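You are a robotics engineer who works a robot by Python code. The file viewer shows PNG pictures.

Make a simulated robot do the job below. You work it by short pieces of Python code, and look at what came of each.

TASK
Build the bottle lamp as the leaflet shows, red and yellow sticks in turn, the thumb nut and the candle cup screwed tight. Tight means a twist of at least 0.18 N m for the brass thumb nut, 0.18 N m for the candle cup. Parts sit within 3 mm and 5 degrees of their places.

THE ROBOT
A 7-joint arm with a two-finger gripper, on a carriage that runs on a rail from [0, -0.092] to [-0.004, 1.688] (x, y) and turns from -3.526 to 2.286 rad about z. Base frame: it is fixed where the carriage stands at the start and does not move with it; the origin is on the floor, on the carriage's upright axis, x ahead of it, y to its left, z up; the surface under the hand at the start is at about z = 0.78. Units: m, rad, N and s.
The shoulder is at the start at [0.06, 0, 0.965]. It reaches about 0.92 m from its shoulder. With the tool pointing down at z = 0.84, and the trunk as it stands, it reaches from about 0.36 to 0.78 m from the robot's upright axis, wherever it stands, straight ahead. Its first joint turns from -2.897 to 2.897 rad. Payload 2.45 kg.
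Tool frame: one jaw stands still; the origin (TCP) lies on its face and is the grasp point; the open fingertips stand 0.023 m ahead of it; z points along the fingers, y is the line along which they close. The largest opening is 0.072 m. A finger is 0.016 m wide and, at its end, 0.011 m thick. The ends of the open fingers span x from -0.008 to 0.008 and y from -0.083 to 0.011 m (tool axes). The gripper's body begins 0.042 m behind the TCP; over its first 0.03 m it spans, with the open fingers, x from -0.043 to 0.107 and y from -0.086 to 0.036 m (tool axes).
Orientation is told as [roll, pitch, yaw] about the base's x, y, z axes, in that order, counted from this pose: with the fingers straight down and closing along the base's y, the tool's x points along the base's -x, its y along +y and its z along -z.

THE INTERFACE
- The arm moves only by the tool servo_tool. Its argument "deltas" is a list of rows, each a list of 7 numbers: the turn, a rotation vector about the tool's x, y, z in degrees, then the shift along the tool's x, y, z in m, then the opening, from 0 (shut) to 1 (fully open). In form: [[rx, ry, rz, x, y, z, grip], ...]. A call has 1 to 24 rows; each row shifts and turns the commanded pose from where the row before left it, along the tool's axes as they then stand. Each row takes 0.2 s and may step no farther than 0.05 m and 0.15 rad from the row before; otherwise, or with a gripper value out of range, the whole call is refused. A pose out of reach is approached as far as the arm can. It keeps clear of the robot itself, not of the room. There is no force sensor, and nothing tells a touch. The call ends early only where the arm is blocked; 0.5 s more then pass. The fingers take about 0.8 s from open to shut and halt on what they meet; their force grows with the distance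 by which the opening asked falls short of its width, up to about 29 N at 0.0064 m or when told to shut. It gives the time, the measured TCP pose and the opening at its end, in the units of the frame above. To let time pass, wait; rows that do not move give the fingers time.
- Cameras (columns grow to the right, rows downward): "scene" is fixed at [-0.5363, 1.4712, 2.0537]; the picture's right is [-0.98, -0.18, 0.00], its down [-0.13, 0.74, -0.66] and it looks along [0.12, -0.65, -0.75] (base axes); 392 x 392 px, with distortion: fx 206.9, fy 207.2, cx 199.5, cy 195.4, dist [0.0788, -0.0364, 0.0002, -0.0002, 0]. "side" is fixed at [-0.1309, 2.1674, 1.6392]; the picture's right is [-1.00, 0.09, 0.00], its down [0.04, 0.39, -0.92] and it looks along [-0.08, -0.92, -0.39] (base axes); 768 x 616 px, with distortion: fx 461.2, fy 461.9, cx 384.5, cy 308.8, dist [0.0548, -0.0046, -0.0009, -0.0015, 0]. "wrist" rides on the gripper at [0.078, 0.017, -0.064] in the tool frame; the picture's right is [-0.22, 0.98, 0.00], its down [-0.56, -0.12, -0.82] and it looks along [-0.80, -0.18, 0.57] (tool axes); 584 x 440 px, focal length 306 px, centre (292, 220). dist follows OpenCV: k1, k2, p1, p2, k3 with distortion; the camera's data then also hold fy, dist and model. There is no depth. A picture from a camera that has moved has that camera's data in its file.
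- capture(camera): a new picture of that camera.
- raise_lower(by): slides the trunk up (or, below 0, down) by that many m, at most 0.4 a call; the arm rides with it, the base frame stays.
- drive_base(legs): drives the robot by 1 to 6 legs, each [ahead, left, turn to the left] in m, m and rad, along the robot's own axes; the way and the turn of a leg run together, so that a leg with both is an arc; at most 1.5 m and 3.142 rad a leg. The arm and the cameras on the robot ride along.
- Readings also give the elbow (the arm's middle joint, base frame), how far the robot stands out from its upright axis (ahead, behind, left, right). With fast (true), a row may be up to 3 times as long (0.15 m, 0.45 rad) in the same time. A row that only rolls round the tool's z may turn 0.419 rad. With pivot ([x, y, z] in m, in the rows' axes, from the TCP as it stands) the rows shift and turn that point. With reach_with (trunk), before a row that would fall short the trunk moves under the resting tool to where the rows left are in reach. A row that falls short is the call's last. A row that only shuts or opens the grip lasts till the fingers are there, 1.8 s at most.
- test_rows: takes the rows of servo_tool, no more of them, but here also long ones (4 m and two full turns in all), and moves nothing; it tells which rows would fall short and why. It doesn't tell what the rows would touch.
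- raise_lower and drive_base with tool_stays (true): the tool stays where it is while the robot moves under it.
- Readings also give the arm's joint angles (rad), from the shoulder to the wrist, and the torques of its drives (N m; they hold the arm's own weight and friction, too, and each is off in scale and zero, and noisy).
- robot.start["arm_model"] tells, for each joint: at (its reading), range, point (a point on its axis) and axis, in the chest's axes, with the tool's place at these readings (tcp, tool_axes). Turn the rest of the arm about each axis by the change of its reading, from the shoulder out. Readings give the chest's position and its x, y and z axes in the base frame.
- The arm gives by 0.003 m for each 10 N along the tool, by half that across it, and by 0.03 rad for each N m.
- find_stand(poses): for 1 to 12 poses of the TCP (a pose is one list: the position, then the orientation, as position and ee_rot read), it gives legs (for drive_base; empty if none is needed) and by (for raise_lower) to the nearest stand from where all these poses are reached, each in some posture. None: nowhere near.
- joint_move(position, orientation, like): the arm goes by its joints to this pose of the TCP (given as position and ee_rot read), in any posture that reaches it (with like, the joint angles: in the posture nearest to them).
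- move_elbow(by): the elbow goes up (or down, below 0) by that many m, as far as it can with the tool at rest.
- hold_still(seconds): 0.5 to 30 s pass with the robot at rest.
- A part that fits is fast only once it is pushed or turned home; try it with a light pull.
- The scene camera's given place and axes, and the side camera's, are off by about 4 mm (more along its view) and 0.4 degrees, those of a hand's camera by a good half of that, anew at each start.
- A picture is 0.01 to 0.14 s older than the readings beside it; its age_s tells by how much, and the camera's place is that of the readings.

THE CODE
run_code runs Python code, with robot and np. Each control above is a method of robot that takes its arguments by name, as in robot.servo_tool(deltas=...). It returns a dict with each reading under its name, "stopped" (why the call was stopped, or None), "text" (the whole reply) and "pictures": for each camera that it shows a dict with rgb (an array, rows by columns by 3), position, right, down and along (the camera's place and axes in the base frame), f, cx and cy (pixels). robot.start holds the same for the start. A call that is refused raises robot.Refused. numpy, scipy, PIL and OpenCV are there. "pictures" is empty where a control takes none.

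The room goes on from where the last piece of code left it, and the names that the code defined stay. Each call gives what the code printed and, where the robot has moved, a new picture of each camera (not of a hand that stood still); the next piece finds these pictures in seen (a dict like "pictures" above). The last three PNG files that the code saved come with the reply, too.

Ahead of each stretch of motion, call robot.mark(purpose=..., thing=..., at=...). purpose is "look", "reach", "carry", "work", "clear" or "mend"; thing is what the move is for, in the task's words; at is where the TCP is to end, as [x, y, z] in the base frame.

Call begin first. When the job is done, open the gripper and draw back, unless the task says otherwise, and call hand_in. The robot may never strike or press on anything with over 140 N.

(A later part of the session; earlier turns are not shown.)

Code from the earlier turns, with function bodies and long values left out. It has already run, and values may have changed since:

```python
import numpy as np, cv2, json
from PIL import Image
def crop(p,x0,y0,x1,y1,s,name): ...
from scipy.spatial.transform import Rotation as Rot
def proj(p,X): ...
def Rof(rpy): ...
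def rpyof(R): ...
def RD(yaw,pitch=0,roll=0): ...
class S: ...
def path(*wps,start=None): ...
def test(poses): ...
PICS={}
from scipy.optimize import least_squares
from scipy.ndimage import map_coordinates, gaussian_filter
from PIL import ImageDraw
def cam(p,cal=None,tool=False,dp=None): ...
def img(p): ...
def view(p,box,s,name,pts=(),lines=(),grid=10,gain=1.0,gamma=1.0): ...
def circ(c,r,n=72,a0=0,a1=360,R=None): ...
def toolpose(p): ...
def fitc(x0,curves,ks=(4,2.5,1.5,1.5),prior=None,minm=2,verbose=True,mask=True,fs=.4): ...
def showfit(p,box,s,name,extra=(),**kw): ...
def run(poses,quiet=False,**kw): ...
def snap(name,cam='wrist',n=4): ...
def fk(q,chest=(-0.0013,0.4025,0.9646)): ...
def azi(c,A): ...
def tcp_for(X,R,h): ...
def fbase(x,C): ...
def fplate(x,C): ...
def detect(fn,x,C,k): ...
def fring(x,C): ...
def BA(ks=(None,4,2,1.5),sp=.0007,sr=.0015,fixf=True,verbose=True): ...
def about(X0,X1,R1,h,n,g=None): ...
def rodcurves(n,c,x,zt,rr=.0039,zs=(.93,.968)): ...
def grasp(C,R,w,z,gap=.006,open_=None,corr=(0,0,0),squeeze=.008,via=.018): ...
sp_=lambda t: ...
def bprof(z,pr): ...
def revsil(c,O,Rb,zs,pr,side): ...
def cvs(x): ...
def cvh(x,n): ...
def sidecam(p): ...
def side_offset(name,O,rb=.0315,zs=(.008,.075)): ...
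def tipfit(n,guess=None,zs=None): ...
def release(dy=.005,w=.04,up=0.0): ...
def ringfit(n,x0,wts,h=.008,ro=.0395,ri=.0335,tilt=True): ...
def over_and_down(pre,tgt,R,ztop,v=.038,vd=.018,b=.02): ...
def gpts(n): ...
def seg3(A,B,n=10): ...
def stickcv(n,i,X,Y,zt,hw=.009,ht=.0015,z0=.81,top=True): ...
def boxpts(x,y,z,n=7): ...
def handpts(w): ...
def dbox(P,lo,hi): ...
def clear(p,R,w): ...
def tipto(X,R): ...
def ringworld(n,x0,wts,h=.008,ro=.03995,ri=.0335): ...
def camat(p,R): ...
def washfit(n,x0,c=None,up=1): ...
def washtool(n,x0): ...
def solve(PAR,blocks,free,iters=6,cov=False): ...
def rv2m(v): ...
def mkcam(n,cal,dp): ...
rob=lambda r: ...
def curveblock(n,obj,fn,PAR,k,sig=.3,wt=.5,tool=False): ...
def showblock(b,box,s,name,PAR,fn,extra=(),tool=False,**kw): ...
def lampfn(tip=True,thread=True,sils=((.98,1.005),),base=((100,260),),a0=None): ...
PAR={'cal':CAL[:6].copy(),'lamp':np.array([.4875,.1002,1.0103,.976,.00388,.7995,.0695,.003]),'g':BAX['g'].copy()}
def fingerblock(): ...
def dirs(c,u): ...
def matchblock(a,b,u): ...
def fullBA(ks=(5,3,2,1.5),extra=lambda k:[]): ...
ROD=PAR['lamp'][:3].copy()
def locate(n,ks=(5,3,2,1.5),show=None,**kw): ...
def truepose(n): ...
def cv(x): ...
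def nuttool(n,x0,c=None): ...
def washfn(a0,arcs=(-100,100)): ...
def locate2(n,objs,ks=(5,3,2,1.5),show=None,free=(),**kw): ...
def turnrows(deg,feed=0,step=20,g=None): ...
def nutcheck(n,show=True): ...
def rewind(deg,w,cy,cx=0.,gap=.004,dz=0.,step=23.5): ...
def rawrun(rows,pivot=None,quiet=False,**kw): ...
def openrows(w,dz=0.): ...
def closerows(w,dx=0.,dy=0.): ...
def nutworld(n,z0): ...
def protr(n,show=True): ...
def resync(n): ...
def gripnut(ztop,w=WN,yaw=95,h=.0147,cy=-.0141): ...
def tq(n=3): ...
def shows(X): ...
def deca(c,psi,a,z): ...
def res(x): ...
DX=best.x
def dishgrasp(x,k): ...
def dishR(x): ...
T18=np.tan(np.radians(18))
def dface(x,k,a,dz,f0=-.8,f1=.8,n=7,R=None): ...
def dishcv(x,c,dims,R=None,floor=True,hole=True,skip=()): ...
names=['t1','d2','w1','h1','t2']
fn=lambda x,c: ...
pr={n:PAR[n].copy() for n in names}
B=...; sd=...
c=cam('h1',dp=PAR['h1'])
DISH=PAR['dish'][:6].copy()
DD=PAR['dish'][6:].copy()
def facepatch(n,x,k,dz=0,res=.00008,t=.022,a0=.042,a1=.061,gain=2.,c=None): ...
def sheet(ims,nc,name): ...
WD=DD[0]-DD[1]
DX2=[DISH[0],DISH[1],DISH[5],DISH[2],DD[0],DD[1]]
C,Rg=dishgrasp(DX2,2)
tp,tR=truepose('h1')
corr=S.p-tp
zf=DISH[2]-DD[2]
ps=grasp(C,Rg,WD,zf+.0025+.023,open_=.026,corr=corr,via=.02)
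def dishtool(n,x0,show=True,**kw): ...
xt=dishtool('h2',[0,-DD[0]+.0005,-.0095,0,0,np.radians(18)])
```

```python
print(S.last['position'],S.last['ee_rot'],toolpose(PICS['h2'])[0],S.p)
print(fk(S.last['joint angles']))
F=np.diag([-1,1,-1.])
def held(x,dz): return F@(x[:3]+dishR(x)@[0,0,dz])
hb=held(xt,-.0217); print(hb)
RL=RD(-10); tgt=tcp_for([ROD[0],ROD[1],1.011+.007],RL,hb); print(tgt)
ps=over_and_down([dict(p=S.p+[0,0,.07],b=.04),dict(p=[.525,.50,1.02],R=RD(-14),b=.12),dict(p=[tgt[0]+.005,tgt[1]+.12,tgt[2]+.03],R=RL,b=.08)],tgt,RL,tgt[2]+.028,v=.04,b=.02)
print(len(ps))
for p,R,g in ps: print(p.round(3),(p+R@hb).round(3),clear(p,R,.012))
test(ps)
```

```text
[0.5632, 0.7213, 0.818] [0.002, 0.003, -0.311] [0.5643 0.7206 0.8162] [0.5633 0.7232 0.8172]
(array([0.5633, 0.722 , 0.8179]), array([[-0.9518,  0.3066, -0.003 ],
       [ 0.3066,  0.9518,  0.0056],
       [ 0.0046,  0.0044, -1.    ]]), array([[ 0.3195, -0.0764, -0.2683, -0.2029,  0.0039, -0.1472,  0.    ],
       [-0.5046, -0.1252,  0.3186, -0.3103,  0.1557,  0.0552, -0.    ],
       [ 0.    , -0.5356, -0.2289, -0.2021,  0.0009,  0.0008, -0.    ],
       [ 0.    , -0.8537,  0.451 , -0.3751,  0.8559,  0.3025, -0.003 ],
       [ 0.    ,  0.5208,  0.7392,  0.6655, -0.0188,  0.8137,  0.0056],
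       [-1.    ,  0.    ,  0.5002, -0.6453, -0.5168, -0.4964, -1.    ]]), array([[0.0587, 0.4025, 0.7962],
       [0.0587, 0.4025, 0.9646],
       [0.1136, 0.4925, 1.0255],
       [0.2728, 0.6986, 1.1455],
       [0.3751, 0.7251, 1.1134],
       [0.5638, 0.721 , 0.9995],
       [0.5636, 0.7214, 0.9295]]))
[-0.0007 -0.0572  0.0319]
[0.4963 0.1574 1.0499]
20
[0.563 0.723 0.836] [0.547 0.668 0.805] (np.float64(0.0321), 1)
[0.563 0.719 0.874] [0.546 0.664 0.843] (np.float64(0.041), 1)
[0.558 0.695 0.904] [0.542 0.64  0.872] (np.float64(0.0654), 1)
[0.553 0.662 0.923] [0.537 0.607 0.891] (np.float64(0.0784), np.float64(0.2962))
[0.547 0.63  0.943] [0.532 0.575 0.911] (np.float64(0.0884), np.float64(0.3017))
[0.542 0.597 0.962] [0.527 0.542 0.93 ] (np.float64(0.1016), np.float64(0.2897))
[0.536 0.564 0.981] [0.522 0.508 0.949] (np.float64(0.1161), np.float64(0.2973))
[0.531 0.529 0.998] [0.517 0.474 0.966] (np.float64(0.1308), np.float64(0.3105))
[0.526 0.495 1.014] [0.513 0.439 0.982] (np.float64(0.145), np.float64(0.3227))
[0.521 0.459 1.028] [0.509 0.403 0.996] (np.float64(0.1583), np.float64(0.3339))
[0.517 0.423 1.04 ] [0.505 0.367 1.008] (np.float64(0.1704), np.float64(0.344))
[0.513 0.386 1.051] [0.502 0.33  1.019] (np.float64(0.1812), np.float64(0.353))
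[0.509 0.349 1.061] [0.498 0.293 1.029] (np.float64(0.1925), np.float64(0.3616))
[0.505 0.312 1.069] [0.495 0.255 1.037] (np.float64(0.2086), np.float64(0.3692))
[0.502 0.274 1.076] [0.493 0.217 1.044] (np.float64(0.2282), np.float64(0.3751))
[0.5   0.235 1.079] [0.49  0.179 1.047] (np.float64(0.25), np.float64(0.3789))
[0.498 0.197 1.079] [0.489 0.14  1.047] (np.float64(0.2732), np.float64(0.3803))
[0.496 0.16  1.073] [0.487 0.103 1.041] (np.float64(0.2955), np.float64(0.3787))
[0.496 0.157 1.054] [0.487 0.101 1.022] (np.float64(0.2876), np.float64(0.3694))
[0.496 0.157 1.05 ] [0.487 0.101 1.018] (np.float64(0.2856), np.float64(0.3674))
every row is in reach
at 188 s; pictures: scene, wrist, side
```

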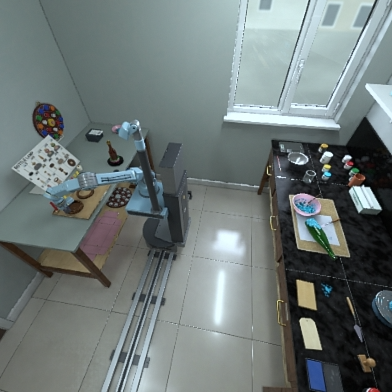

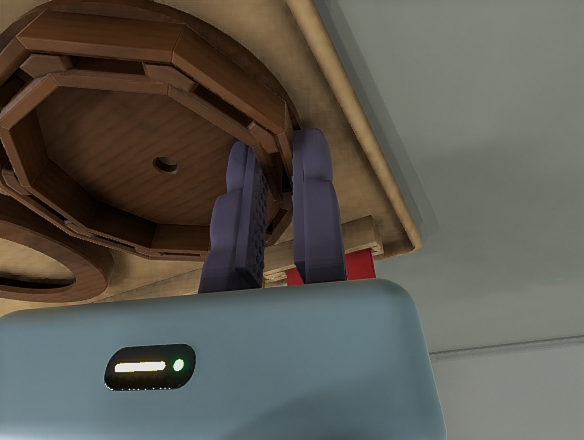

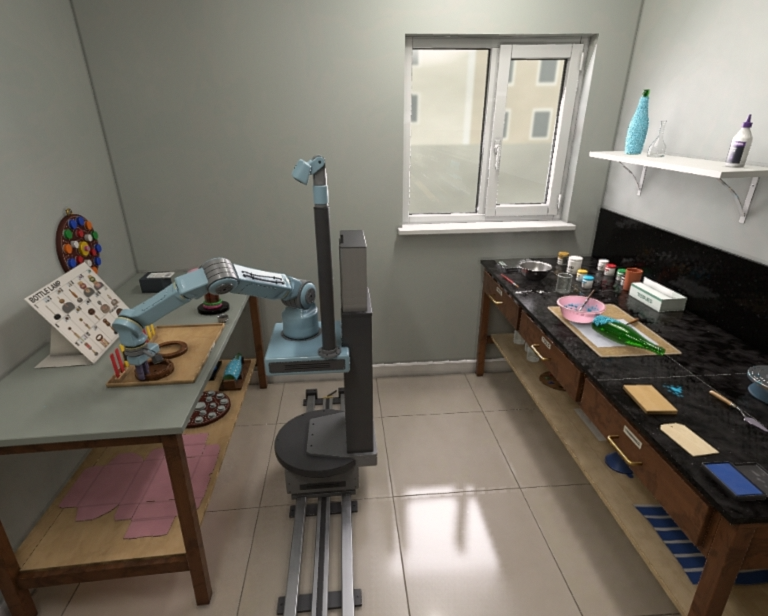

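```python
E=[];E2=[]
for n,p in PICS.items():
    if 'dp' in p and 'q' in p and not n.startswith('s_') and n not in('w0','leaf1'):
        tp,tR=truepose(n); f=fk(p['q']); e=(f[0]-tp)*1000; E.append(e); E2.append(-p['dp'][:3]*1000)
        print(n,tp.round(3),round(np.degrees(rpyof(tR))[2]),e.round(1),np.degrees(Rot.from_matrix(f[1]@tR.T).as_rotvec()).round(2),(-p['dp'][:3]*1000).round(1))
E=np.array(E); print(E.mean(0),E.std(0),np.std(E2,0))
```

```text
t1 [0.518 0.581 0.999] 8 [-0.9 -0.9  0.6] [ 0.01 -0.01 -0.04] [-0.1 -0.8  0.1]
t2 [0.443 0.737 0.888] 0 [-0.8  0.4 -0.4] [-0.06 -0.03  0.01] [-0.1  1.9 -0.4]
d1 [0.439 0.723 0.815] 0 [ 0.7 -0.7 -1.9] [-0.1  0.1 -0. ] [ 0.7 -0.4  0.6]
d2 [0.445 0.71  0.822] 0 [-1.3  0.4 -1.4] [-0.06  0.06 -0.07] [ 0.3  0.2 -0.3]
d3 [0.451 0.701 0.812] 0 [-1.2  0.2 -0.2] [-0.04  0.05 -0.01] [ 0.1  0.1 -0. ]
d4 [0.451 0.695 0.811] 0 [-1.5 -0.2 -0.7] [0.06 0.05 0.03] [-0.5  0.2 -0.6]
r1 [0.454 0.247 1.059] -90 [ 0.5  0.7 -0.5] [0.03 0.13 0.05] [ 0.8  0.9 -0.5]
r2 [0.517 0.101 1.09 ] -90 [ 0.1 -0.8 -0.4] [0.   0.01 0.02] [-0.4 -0.3  0. ]
r3 [0.501 0.125 1.043] -30 [-0.6 -0.4 -0.6] [-0.02  0.04 -0.02] [-0.4  0.2 -0.1]
r4 [0.502 0.125 1.022] -30 [-0.4  0.2 -0.8] [ 0.02 -0.03  0.01] [0.5 0.4 0.4]
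r5 [0.504 0.129 0.98 ] -30 [-0.4  0.2  0.1] [-0.07 -0.09  0.11] [ 0.2 -0.4 -0.1]
b6 [0.48  0.112 0.992] 20 [-0.6 -0.3 -1.1] [ 0.   -0.04  0.03] [-0.7  0.8 -0.2]
b7 [0.483 0.111 0.984] 20 [-0.6 -0.3 -0.4] [ 0.01 -0.02  0.  ] [-0.5  0.1  0.2]
p3 [0.486 0.139 0.986] 0 [-0.5 -0.  -0.4] [-0.09 -0.12  0.11] [ 0.6 -0.6  0.4]
g3 [0.562 0.248 1.058] -55 [0.3 0.8 0.6] [ 0.09 -0.12  0.06] [-1.1 -0.2  0.2]
g4 [0.52  0.123 0.978] -45 [-0.6  0.2  0. ] [-0.06  0.    0.01] [-0.3 -0.4 -0.3]
g5 [0.521 0.126 0.973] -44 [-0.3  0.9 -0.3] [ 0.14  0.07 -0.01] [-0.1 -0.1 -0.2]
w1 [0.606 0.766 0.853] -97 [ 0.4 -0.2 -1.4] [-0.05 -0.    0.04] [-0.9  0.2  0.2]
w3 [0.498 0.113 1.046] -35 [-0.1 -0.5 -1. ] [-0.04  0.02  0.1 ] [ 0.  -1.2  0.2]
w4 [0.496 0.113 1.032] -35 [ 0.1 -0.4 -1.4] [ 0.03  0.05 -0.04] [-0.1 -1.4  0.2]
w5 [0.497 0.113 0.996] -35 [-0.1 -0.8 -0.1] [-0.09 -0.01  0.02] [-1.  -0.4 -0.1]
n3 [0.473 0.102 1.041] 95 [-0.4 -1.  -0.5] [ 0.02  0.15 -0.14] [-0.2  1.2  0. ]
n4 [0.473 0.099 1.036] 95 [-0.6 -1.2 -0.5] [ 0.06  0.08 -0.03] [ 1.3 -0.7 -0.2]
n5 [0.5   0.101 1.033] -85 [ 0.2 -1.  -0.8] [ 0.04  0.12 -0.04] [-0.9 -0.2 -0. ]
n6 [0.473 0.098 1.032] 100 [-0.5 -1.7  0.6] [ 0.06 -0.06  0.1 ] [ 0.6 -0.4 -0.3]
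n7 [0.468 0.098 1.032] 95 [-1.2 -1.8  0.4] [-0.06 -0.04 -0.08] [-0.   0.1 -0. ]
n8 [0.473 0.1   1.013] 95 [-1.4 -2.3  0.1] [-0.05  0.06 -0.1 ] [1.  1.3 0.5]
n11 [0.466 0.098 1.013] 95 [-0.7 -0.9 -0.9] [0.02 0.01 0.05] [0.1 0.3 0.3]
n13 [0.468 0.1   1.013] 95 [-0.5 -1.5  0.4] [ 0.01 -0.18 -0.01] [ 0.4 -0.5 -0.1]
n15 [0.467 0.099 1.012] 95 [-1.  -2.  -0.1] [ 0.01 -0.04 -0.04] [-0.2  0.3  0.2]
h1 [0.567 0.727 0.852] -18 [0.1 0.6 0.2] [ 0.03 -0.03  0.12] [ 0.7 -1.3  0.3]
[-0.4521 -0.4647 -0.4081] [0.5591 0.841  0.6295] [0.598  0.7304 0.2862]
at 188 s; pictures: none, as the robot has not moved
```

```python
def best(n,store=True,verbose=True):
    p=PICS[n]; a,Ra=toolpose(p); b=np.array(S.last['position']); f=fk(p['q']); c=f[0]+[.00045,.00045,.0004]
    Rb=Rof(np.array(S.last['ee_rot'])); 
    m=(a+b+c*.8)/2.8; Rm=Rot.from_matrix([Ra,f[1],Rb]).mean([2,1,1]).as_matrix()
    if verbose: print('sources-mean',((np.array([a,b,c])-m)*1000).round(1).tolist(),'best',m,'err',((m-S.p)*1000).round(1),np.degrees(Rot.from_matrix(Rm@S.R.T).as_rotvec()).round(2))
    if store: p['dp']=np.r_[m-a,Rot.from_matrix(Rm@Ra.T).as_rotvec()]; p['dp0']=p['dp'].copy()
    return m,Rm
robot.mark(purpose="carry",thing="wooden dish",at=[float(v) for v in tgt-[0,0,.023]])
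r=run(ps); snap('h3'); snap('s_h3','side'); m,Rm=best('h3')
xt=dishtool('h3',xt); hb=held(xt,-.0217); print('hole bottom',m+Rm@hb,(m+Rm@hb-[ROD[0],ROD[1],1.011])*1000)
print('dish tilt',np.degrees((Rm@F@dishR(xt))[:,2]))
```

```text
t 192.3 stop None p [0.4956 0.1563 1.0493] rpy [  0.16  -0.19 -10.01] w 0.012 | err [-0.7 -1.1 -0.6] [ 0.13 -0.21 -0.01] | vs accumulated [-0.7 -1.1 -0.6] [ 0.13 -0.21 -0.01]
   q [-0.113, 0.536, -0.946, 1.595, 0.03, 1.478, -1.169] tau [0.71, -18.59, -3.6, -7.68, -0.29, 0.0, 0.0] chest z 0.9646
sources-mean [[0.0, -0.1, -0.7], [-0.4, 0.1, 0.7], [0.5, 0.0, 0.0]] best [0.4955 0.1564 1.05  ] err [-0.8 -1.   0.1] [ 0.14 -0.22 -0.  ]
dish in upright tool frame [  0.57 -56.95 -10.2 ] [-0.26 -0.06 18.22] n 113
hole bottom [0.4863 0.1002 1.0179] [-0.6968 -0.7112  6.9322]
dish tilt [-0.2341  0.1219 57.2952]
at 192 s; pictures: scene, wrist, side, a.png
```

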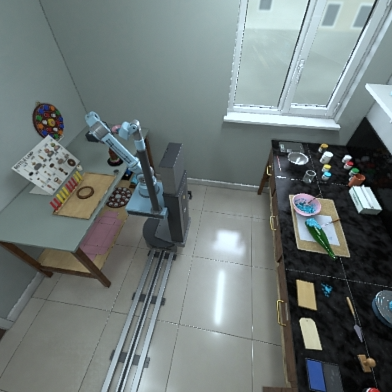

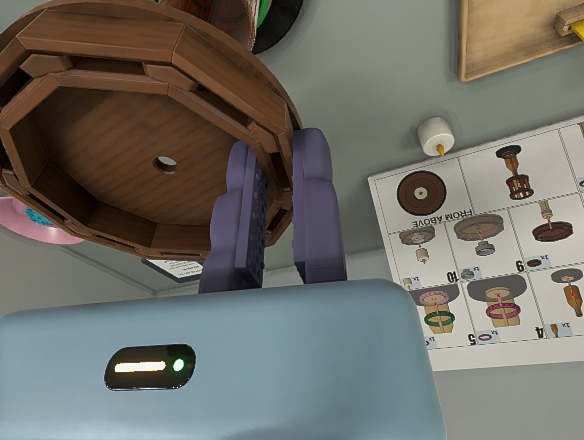

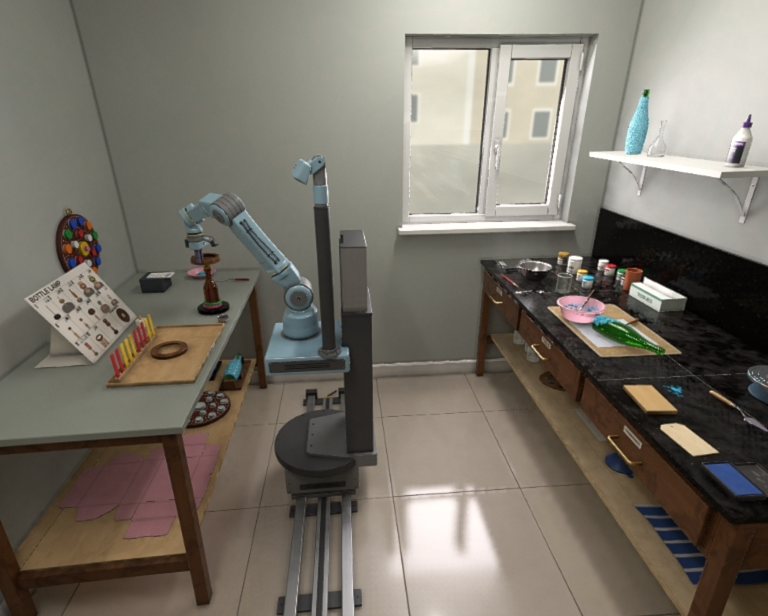

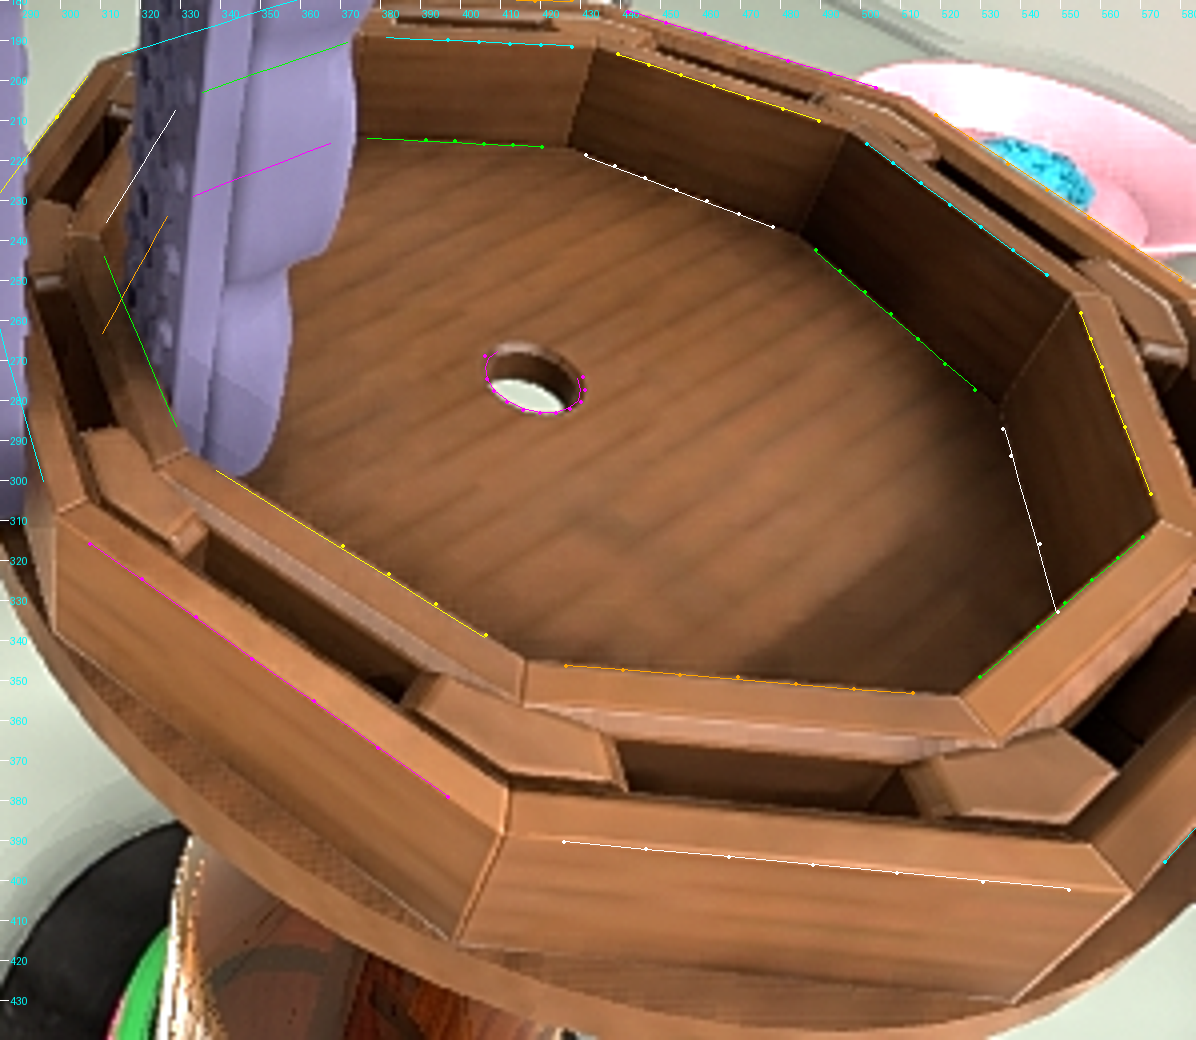

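```python
c=cam('h3'); L=PAR['lamp']; print(L); a0=azi(c,ROD)
for a in range(180,300,10): print(a,proj(c,circ([L[0],L[1],L[5]],L[6],1,a0+a,a0+a+1)[0]).round(0),end='; ')
print()
x=fitc([0,0],lambda x:[('h3',c,circ([L[0]+x[0],L[1]+x[1],L[5]],L[6],14,a0+212,a0+258),dict(mask=False,minm=6))],prior=lambda x:np.array(x)/.0015)
showfit('h3',(275,370,365,440),10,'a.png',gain=1.8)
```

```text
[0.487  0.1009 1.011  0.9769 0.0039 0.8011 0.0688 0.0029]
180 [379. 389.]; 190 [367. 384.]; 200 [356. 381.]; 210 [344. 381.]; 220 [332. 382.]; 230 [322. 385.]; 240 [311. 390.]; 250 [302. 398.]; 260 [293. 407.]; 270 [286. 418.]; 280 [281. 432.]; 290 [277. 447.]; 
fit [-2.57 -0.55] sd [0.12 0.49] n [12] med 0.01
at 192 s; pictures: a.png
```

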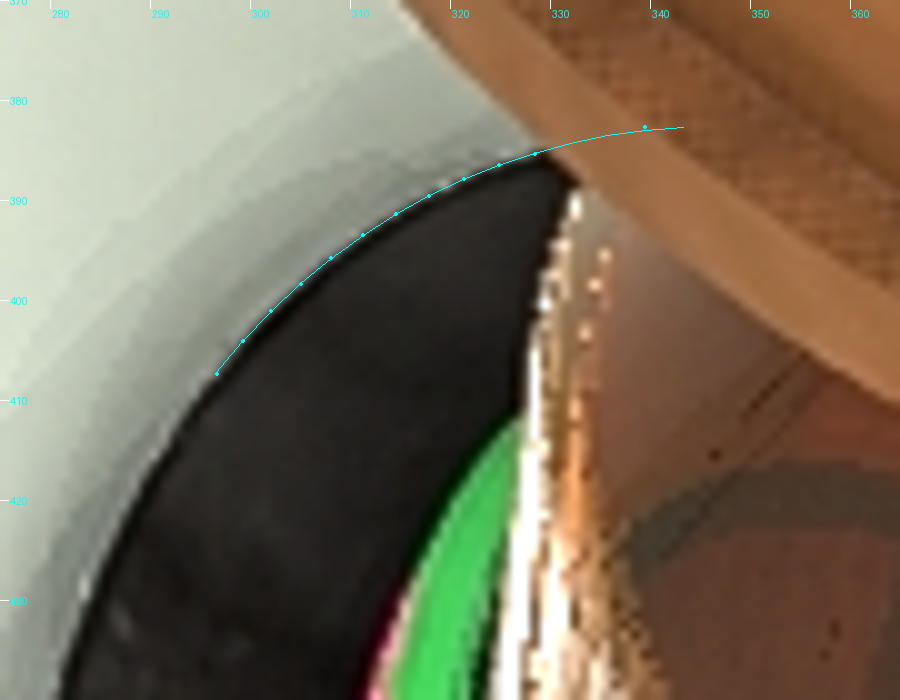

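```python
x=fitc([-.002,0],lambda x:[('h3',c,circ([L[0]+x[0],L[1]+x[1],L[5]],L[6],20,a0+226,a0+284),dict(mask=False,minm=6))])
showfit('h3',(275,370,365,440),10,'a.png',gain=1.8)
for n in ['n16','n20','n21','n22','n23','n24']:
    p=PICS[n]; a,Ra=toolpose(p); f=fk(p['q']); h=np.array([-.0009,-.014,.0147])
    print(n,((a+Ra@h)[:2]*1000).round(1),((f[0]+[.00045,.00045,0]+f[1]@h)[:2]*1000).round(1))
# side camera: shift of the base between an old and the new picture
def shift(a,b,box):
    x0,y0,x1,y1=box; A=cv2.GaussianBlur(PICS[a]['rgb'].astype(np.float32).mean(2),(0,0),1.)[y0:y1,x0:x1]; B_=cv2.GaussianBlur(PICS[b]['rgb'].astype(np.float32).mean(2),(0,0),1.)
    yy,xx=np.mgrid[y0:y1,x0:x1]
    f=lambda p:(map_coordinates(B_,[yy+p[1],xx+p[0]],order=3)*p[2]+p[3]-A).ravel()
    return least_squares(f,[0.01,0.01,1,0],loss='soft_l1',f_scale=3,diff_step=None,x_scale=[1,1,.1,10],jac='3-point').x[:2].round(2)
for n in ['s_g5','s_p4']:
    print(n,'base',shift(n,'s_h3',(192,303,234,320)),'ref',shift(n,'s_h3',(136,278,180,298)),shift(n,'s_h3',(45,205,105,262)))
sheet([crop(PICS[n],170,230,260,330,6,'c.png') for n in ['s_g5','s_h3']],2,'b.png')
```

```text
fit [-2.56 -0.61] sd [0.11 0.23] n [20] med 0.08
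n16 [487.5  98.7] [487.9  99.7]
n20 [486.5 101.4] [488.2 100.2]
n21 [485.5  98. ] [485.7  98.5]
n22 [484.5  99.3] [485.7  99.3]
n23 [485.1  99.8] [485.4  99.1]
n24 [483.1 101.2] [485.   99.8]
s_g5 base [ 0.49 -0.14] ref [-0.   -0.02] [-0.01  0.02]
s_p4 base [ 0.48 -0.17] ref [0.01 0.01] [-0.01 -0.  ]
at 192 s; pictures: a.png, c.png, b.png
```

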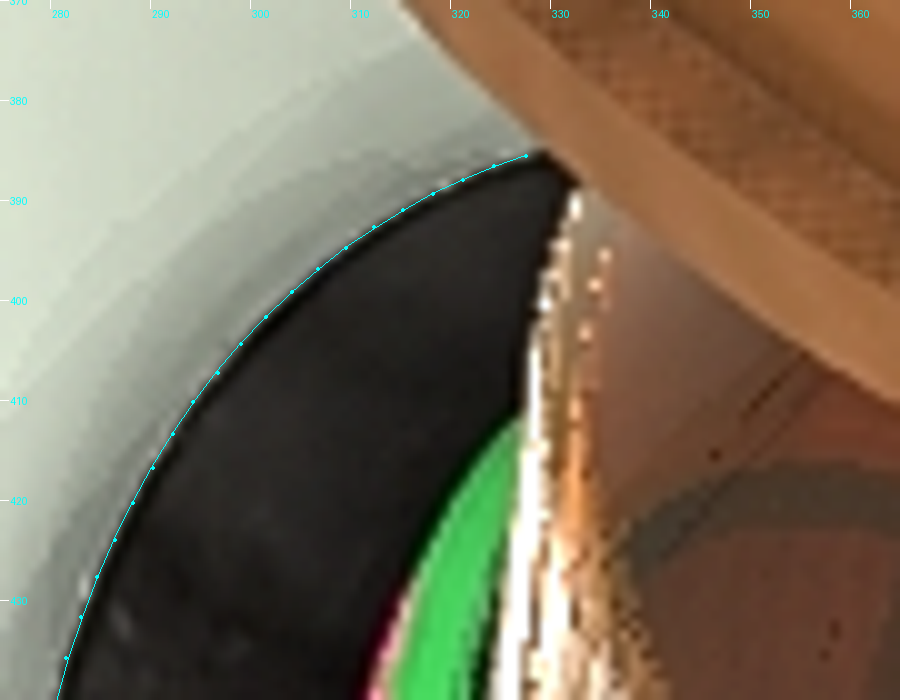

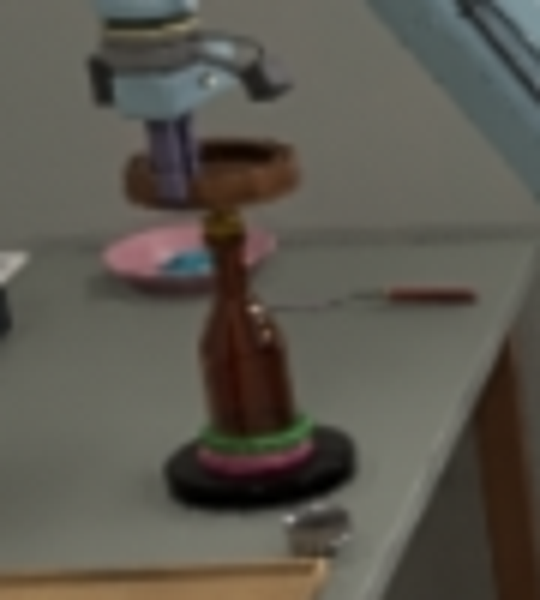

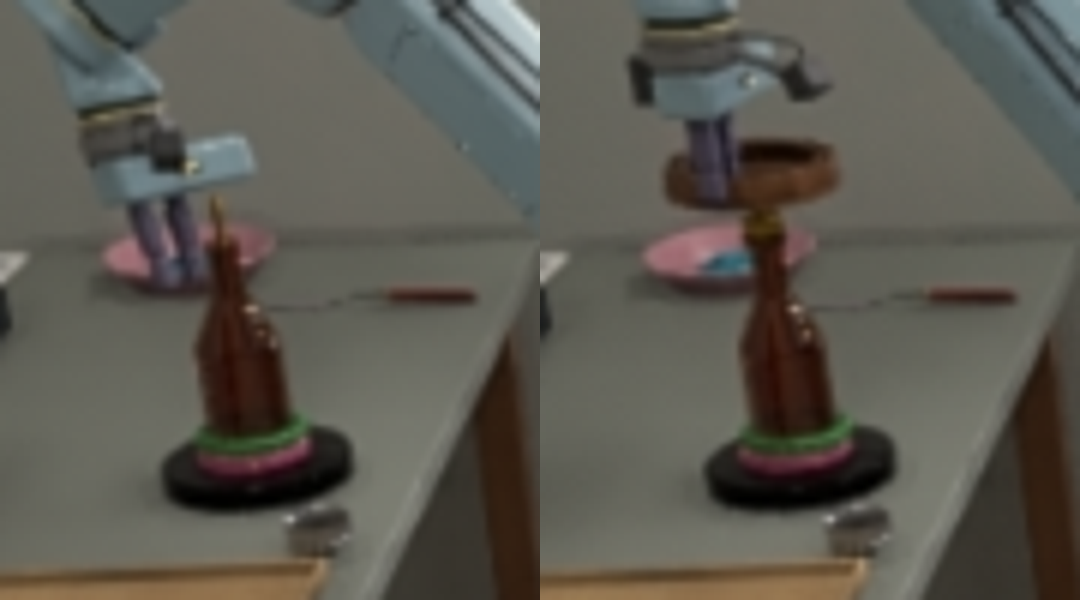

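```python
ROD0=np.array(ROD).copy(); ROD=np.array([.4847,.1000,1.011]); PAR['lamp'][:2]=ROD[:2]
d=np.array([-.0015,-.0001,0])
ps=path(dict(p=S.p+d+[0,0,-.004],n=1),dict(p=S.p+d+[0,0,-.0100],n=2))
r=run(ps); snap('h4'); m,Rm=best('h4')
xt=dishtool('h4',xt,show=False,hole=False); hb=held(xt,-.0217); print((m+Rm@hb-ROD)*1000)
view('h4',(385,245,455,300),12,'a.png',gain=1.8)
```

```text
t 193.1 stop None p [0.4944 0.1553 1.0406] rpy [  0.12  -0.09 -10.06] w 0.012 | err [-0.4 -2.   0.7] [ 0.11 -0.11 -0.06] | vs accumulated [-0.4 -2.   0.7] [ 0.11 -0.11 -0.06]
   q [-0.112, 0.541, -0.942, 1.62, 0.049, 1.445, -1.164] tau [0.33, -17.66, -4.32, -7.62, -0.27, -0.14, 0.01] chest z 0.9646
sources-mean [[0.4, -0.2, 0.1], [-0.4, -0.3, 0.1], [0.0, 0.7, -0.3]] best [0.4941 0.1555 1.0405] err [-0.7 -1.8  0.6] [ 0.14 -0.12 -0.08]
dish in upright tool frame [  0.56 -56.94 -10.19] [-0.23 -0.08 18.2 ] n 103
[ 0.0184 -0.6623 -2.5655]
at 193 s; pictures: scene, wrist, side, a.png
```

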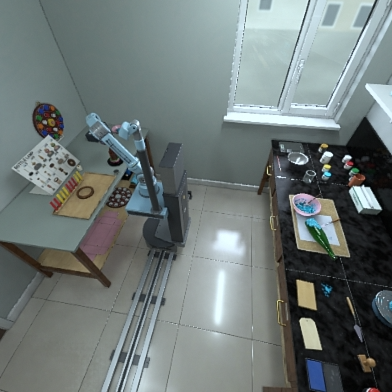

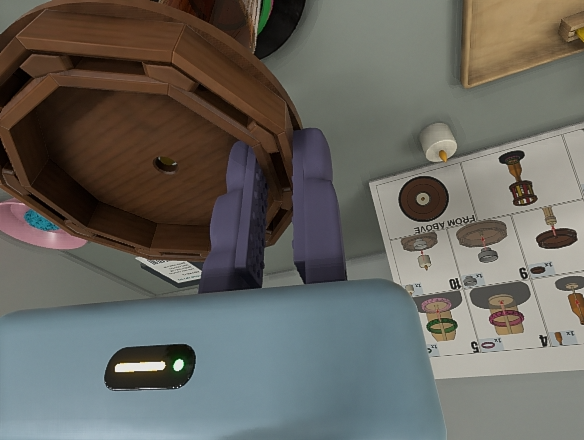

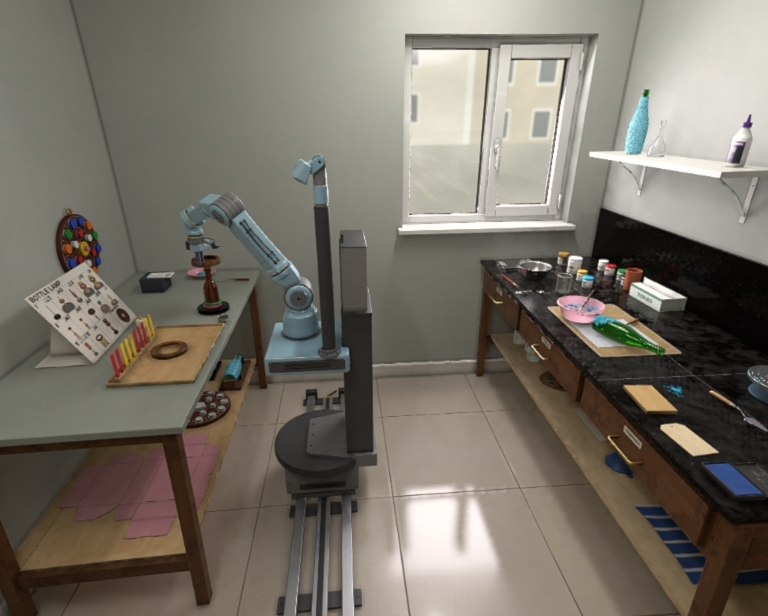

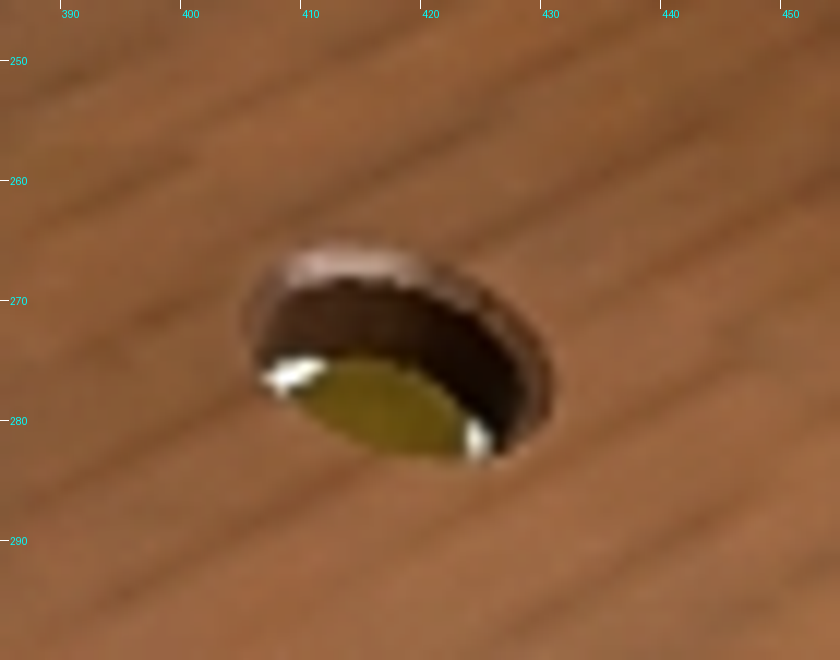

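```python
ps=path(dict(p=S.p+[0,.0005,-.009],n=2),dict(p=S.p+[0,.0005,-.0135],n=2))
r=run(ps); snap('h5'); m,Rm=best('h5')
xt=dishtool('h5',xt,show=False,hole=False); hb=held(xt,-.0217); print((m+Rm@hb-ROD)*1000)
view('h5',(385,235,455,300),12,'a.png',gain=1.8)
for n in ['n22','n23','n24']: print(n)
sheet([view('n24',(385,295,470,380),7,None,gain=1.5),view('n23',(395,300,480,385),7,None,gain=1.5),view('n13',(185,275,270,360),7,None,gain=1.5),view('n3',(185,290,270,375),7,None,gain=1.5)],2,'b.png')
```

```text
t 194.1 stop None p [0.4951 0.157  1.0274] rpy [  0.07  -0.21 -10.06] w 0.012 | err [ 0.3 -0.8  1. ] [ 0.03 -0.22 -0.06] | vs accumulated [ 0.3 -0.8  1. ] [ 0.03 -0.22 -0.06]
   q [-0.112, 0.552, -0.934, 1.646, 0.077, 1.403, -1.159] tau [0.72, -17.24, -3.92, -5.99, -0.25, 0.13, 0.1] chest z 0.9646
sources-mean [[0.1, 0.1, -0.1], [0.3, -0.6, 0.3], [-0.4, 0.6, -0.3]] best [0.495  0.1569 1.0274] err [ 0.2 -0.9  1. ] [ 0.05 -0.21 -0.05]
dish in upright tool frame [  0.55 -56.94 -10.18] [-0.32 -0.04 18.17] n 104
[  1.0625   0.6203 -15.5397]
n22
n23
n24
at 194 s; pictures: scene, wrist, side, a.png, b.png
```

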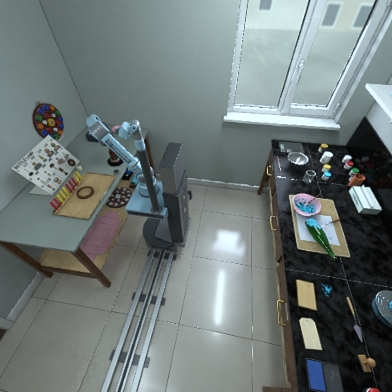

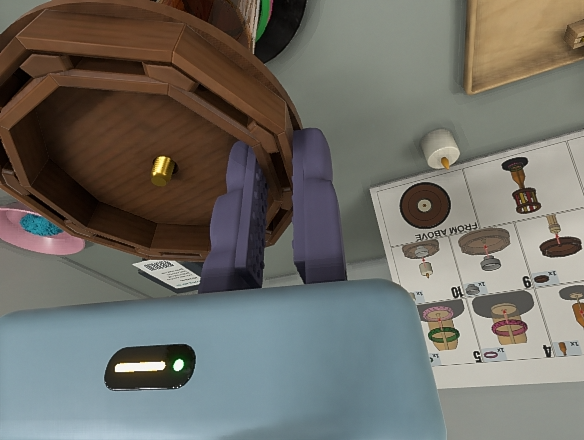

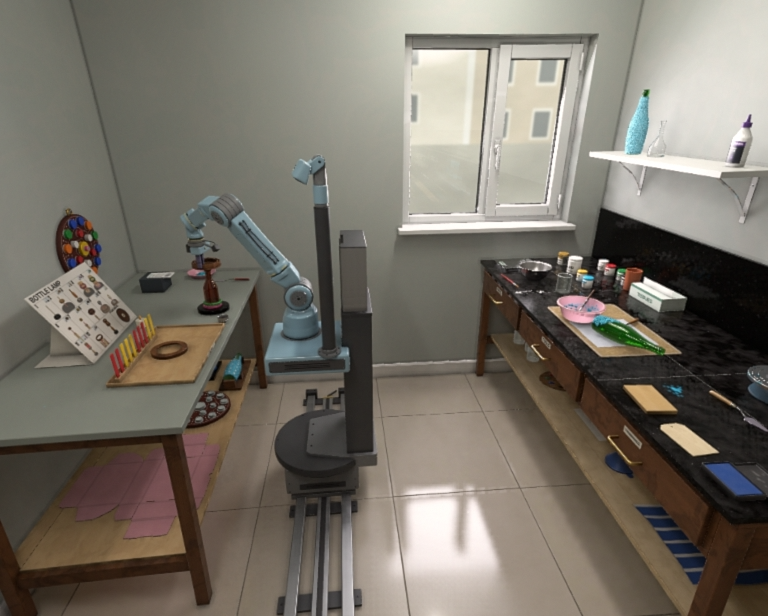

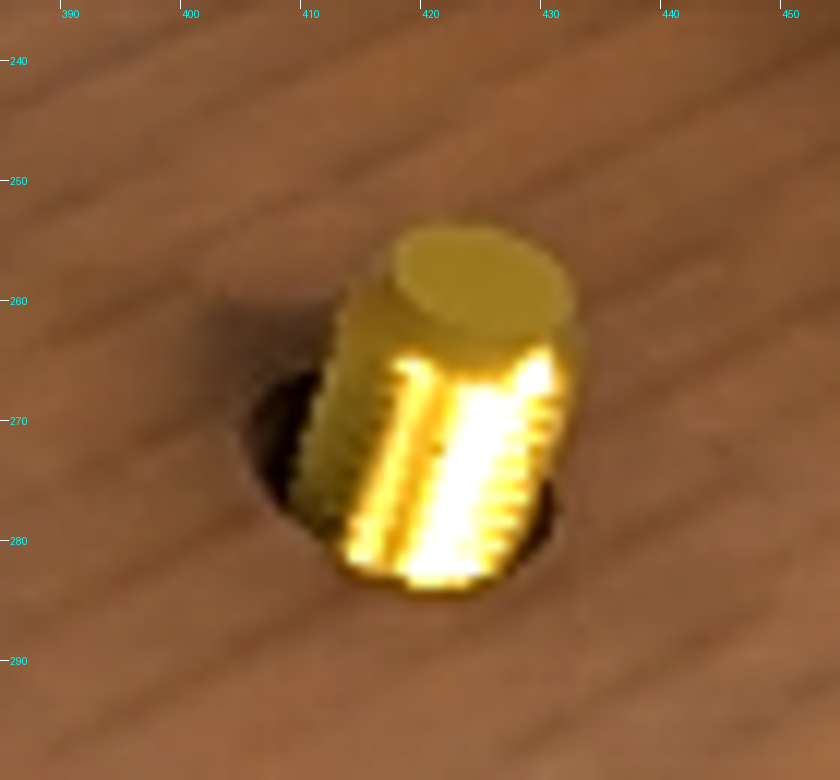

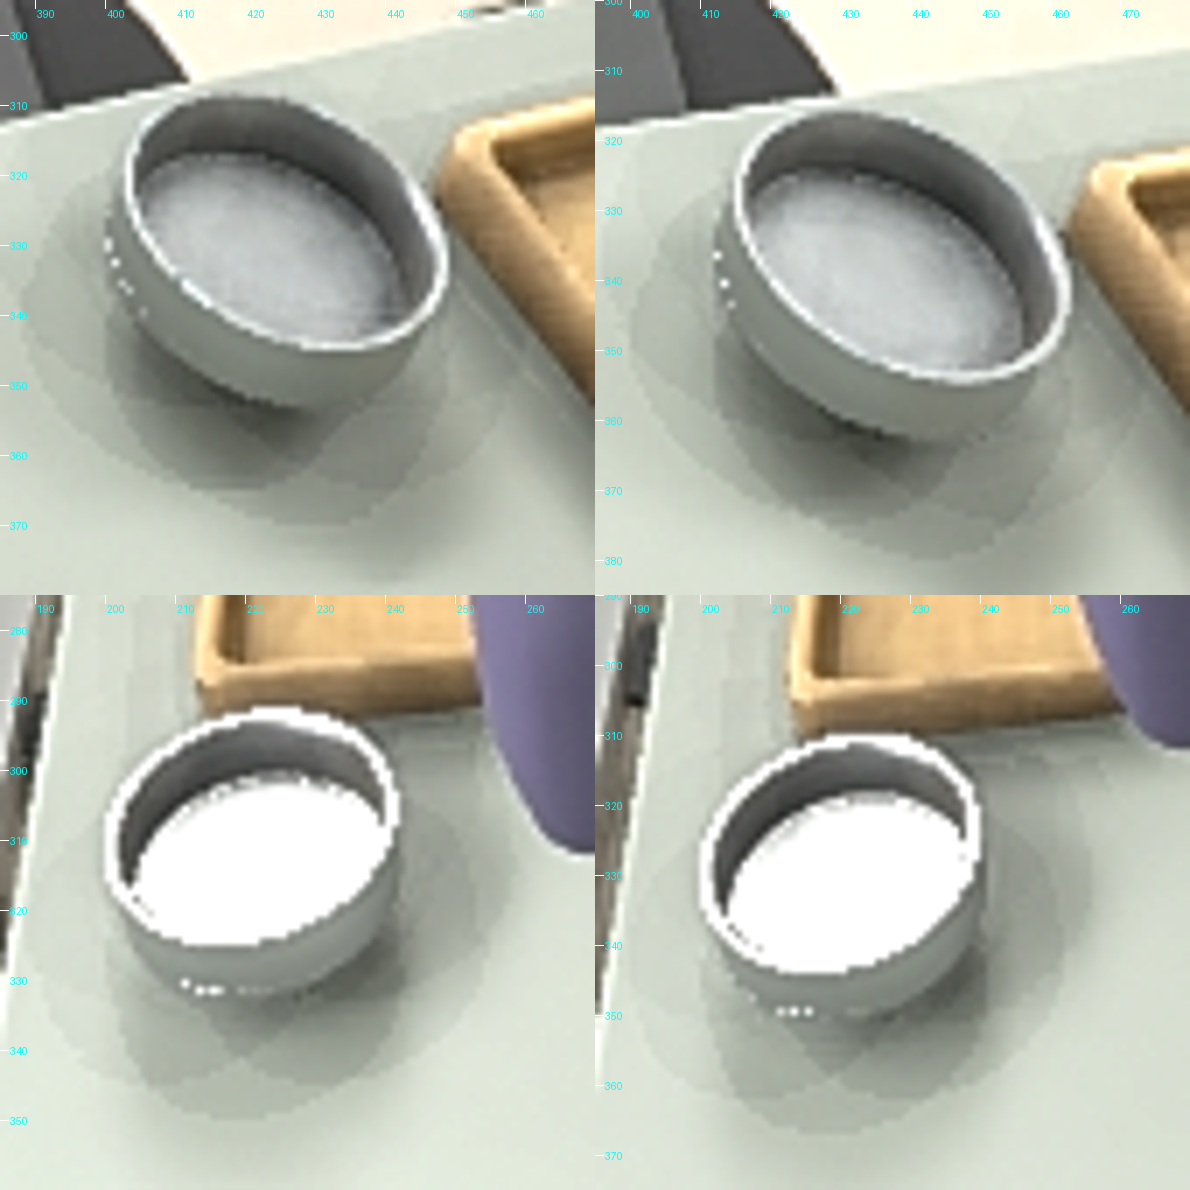

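```python
def cupcv(x,c,dims,R=np.eye(3),parts='oifb',a=None):
    ro,ri,dep,hb=dims; a=azi(c,x) if a is None else a; out=[]; X=np.array(x[:3])
    if 'o' in parts: out.append((circ(X,ro,16,a+95,a+265,R=R),dict(kmax=2))); out.append((circ(X,ro,12,a-70,a+70,R=R),dict(kmax=1.2)))
    if 'i' in parts: out.append((circ(X,ri,12,a+115,a+245,R=R),dict(kmax=1.2)))
    if 'f' in parts: out.append((circ(X+R@[0,0,-dep],ri,12,a+125,a+235,R=R),dict(kmax=3)))
    if 'b' in parts: out.append((circ(X+R@[0,0,-hb],ro,12,a-65,a+65,R=R),dict(kmax=3)))
    return out
pts={'n24':[(417,308.5),(448,333),(434,345),(403,320)],'n23':[(430,315.5),(461.5,342),(446,354.5),(414.5,327)],'n13':[(224,290.5),(242,305),(217,325),(200,310)],'n3':[(223,309.5),(240,322),(216,344),(200,329)]}
def res(x):
    out=[]
    for n,q in pts.items():
        uv=proj(cam(n),circ(x[:3],x[3],720))
        for u in q: d=np.linalg.norm(uv-u,axis=1); out.append(d.min())
    return np.array(out)
s=least_squares(res,[.412,.25,.806,.024],x_scale=1e-3,diff_step=1e-3); print(s.x,s.fun.round(1))
x0=np.r_[s.x,s.x[3]-.002,.014,.016]
x=fitc(x0,lambda x:[(n,cam(n),X,o) for n in ['n3','n13','n15','n23','n24','n22'] for X,o in cupcv(x,cam(n),x[3:])],ks=(3,2,1.5,1.5))
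CUP=x.copy()
sheet([showfit('n24',(385,295,470,380),7,None,gain=1.3),showfit('n23',(395,300,480,385),7,None,gain=1.3),showfit('n13',(185,275,270,360),7,None,gain=1.),showfit('n3',(185,290,270,375),7,None,gain=1.)],2,'b.png')
view('leaf1',(0,0,584,440),2.5,'c.png',grid=50)
```

```text
[0.4086 0.2458 0.8103 0.0222] [0.2 0.3 0.8 0.9 0.6 0.7 0.3 0.1 1.1 0.5 0.5 0.4 0.5 0.4 0.5 0.2]
fit [408.22 245.75 808.57  21.58  21.25  12.9   13.22] sd [0.13 0.18 0.26 0.05 0.1  0.17 0.17] n [12, 13, 13, 13, 11, 13, 13, 13, 10, 10, 12, 13, 13, 8, 11, 16, 12, 13, 11, 11, 15, 8, 6, 12, 10, 17, 12, 13, 8, 9] med 0.34
at 194 s; pictures: b.png, c.png
```

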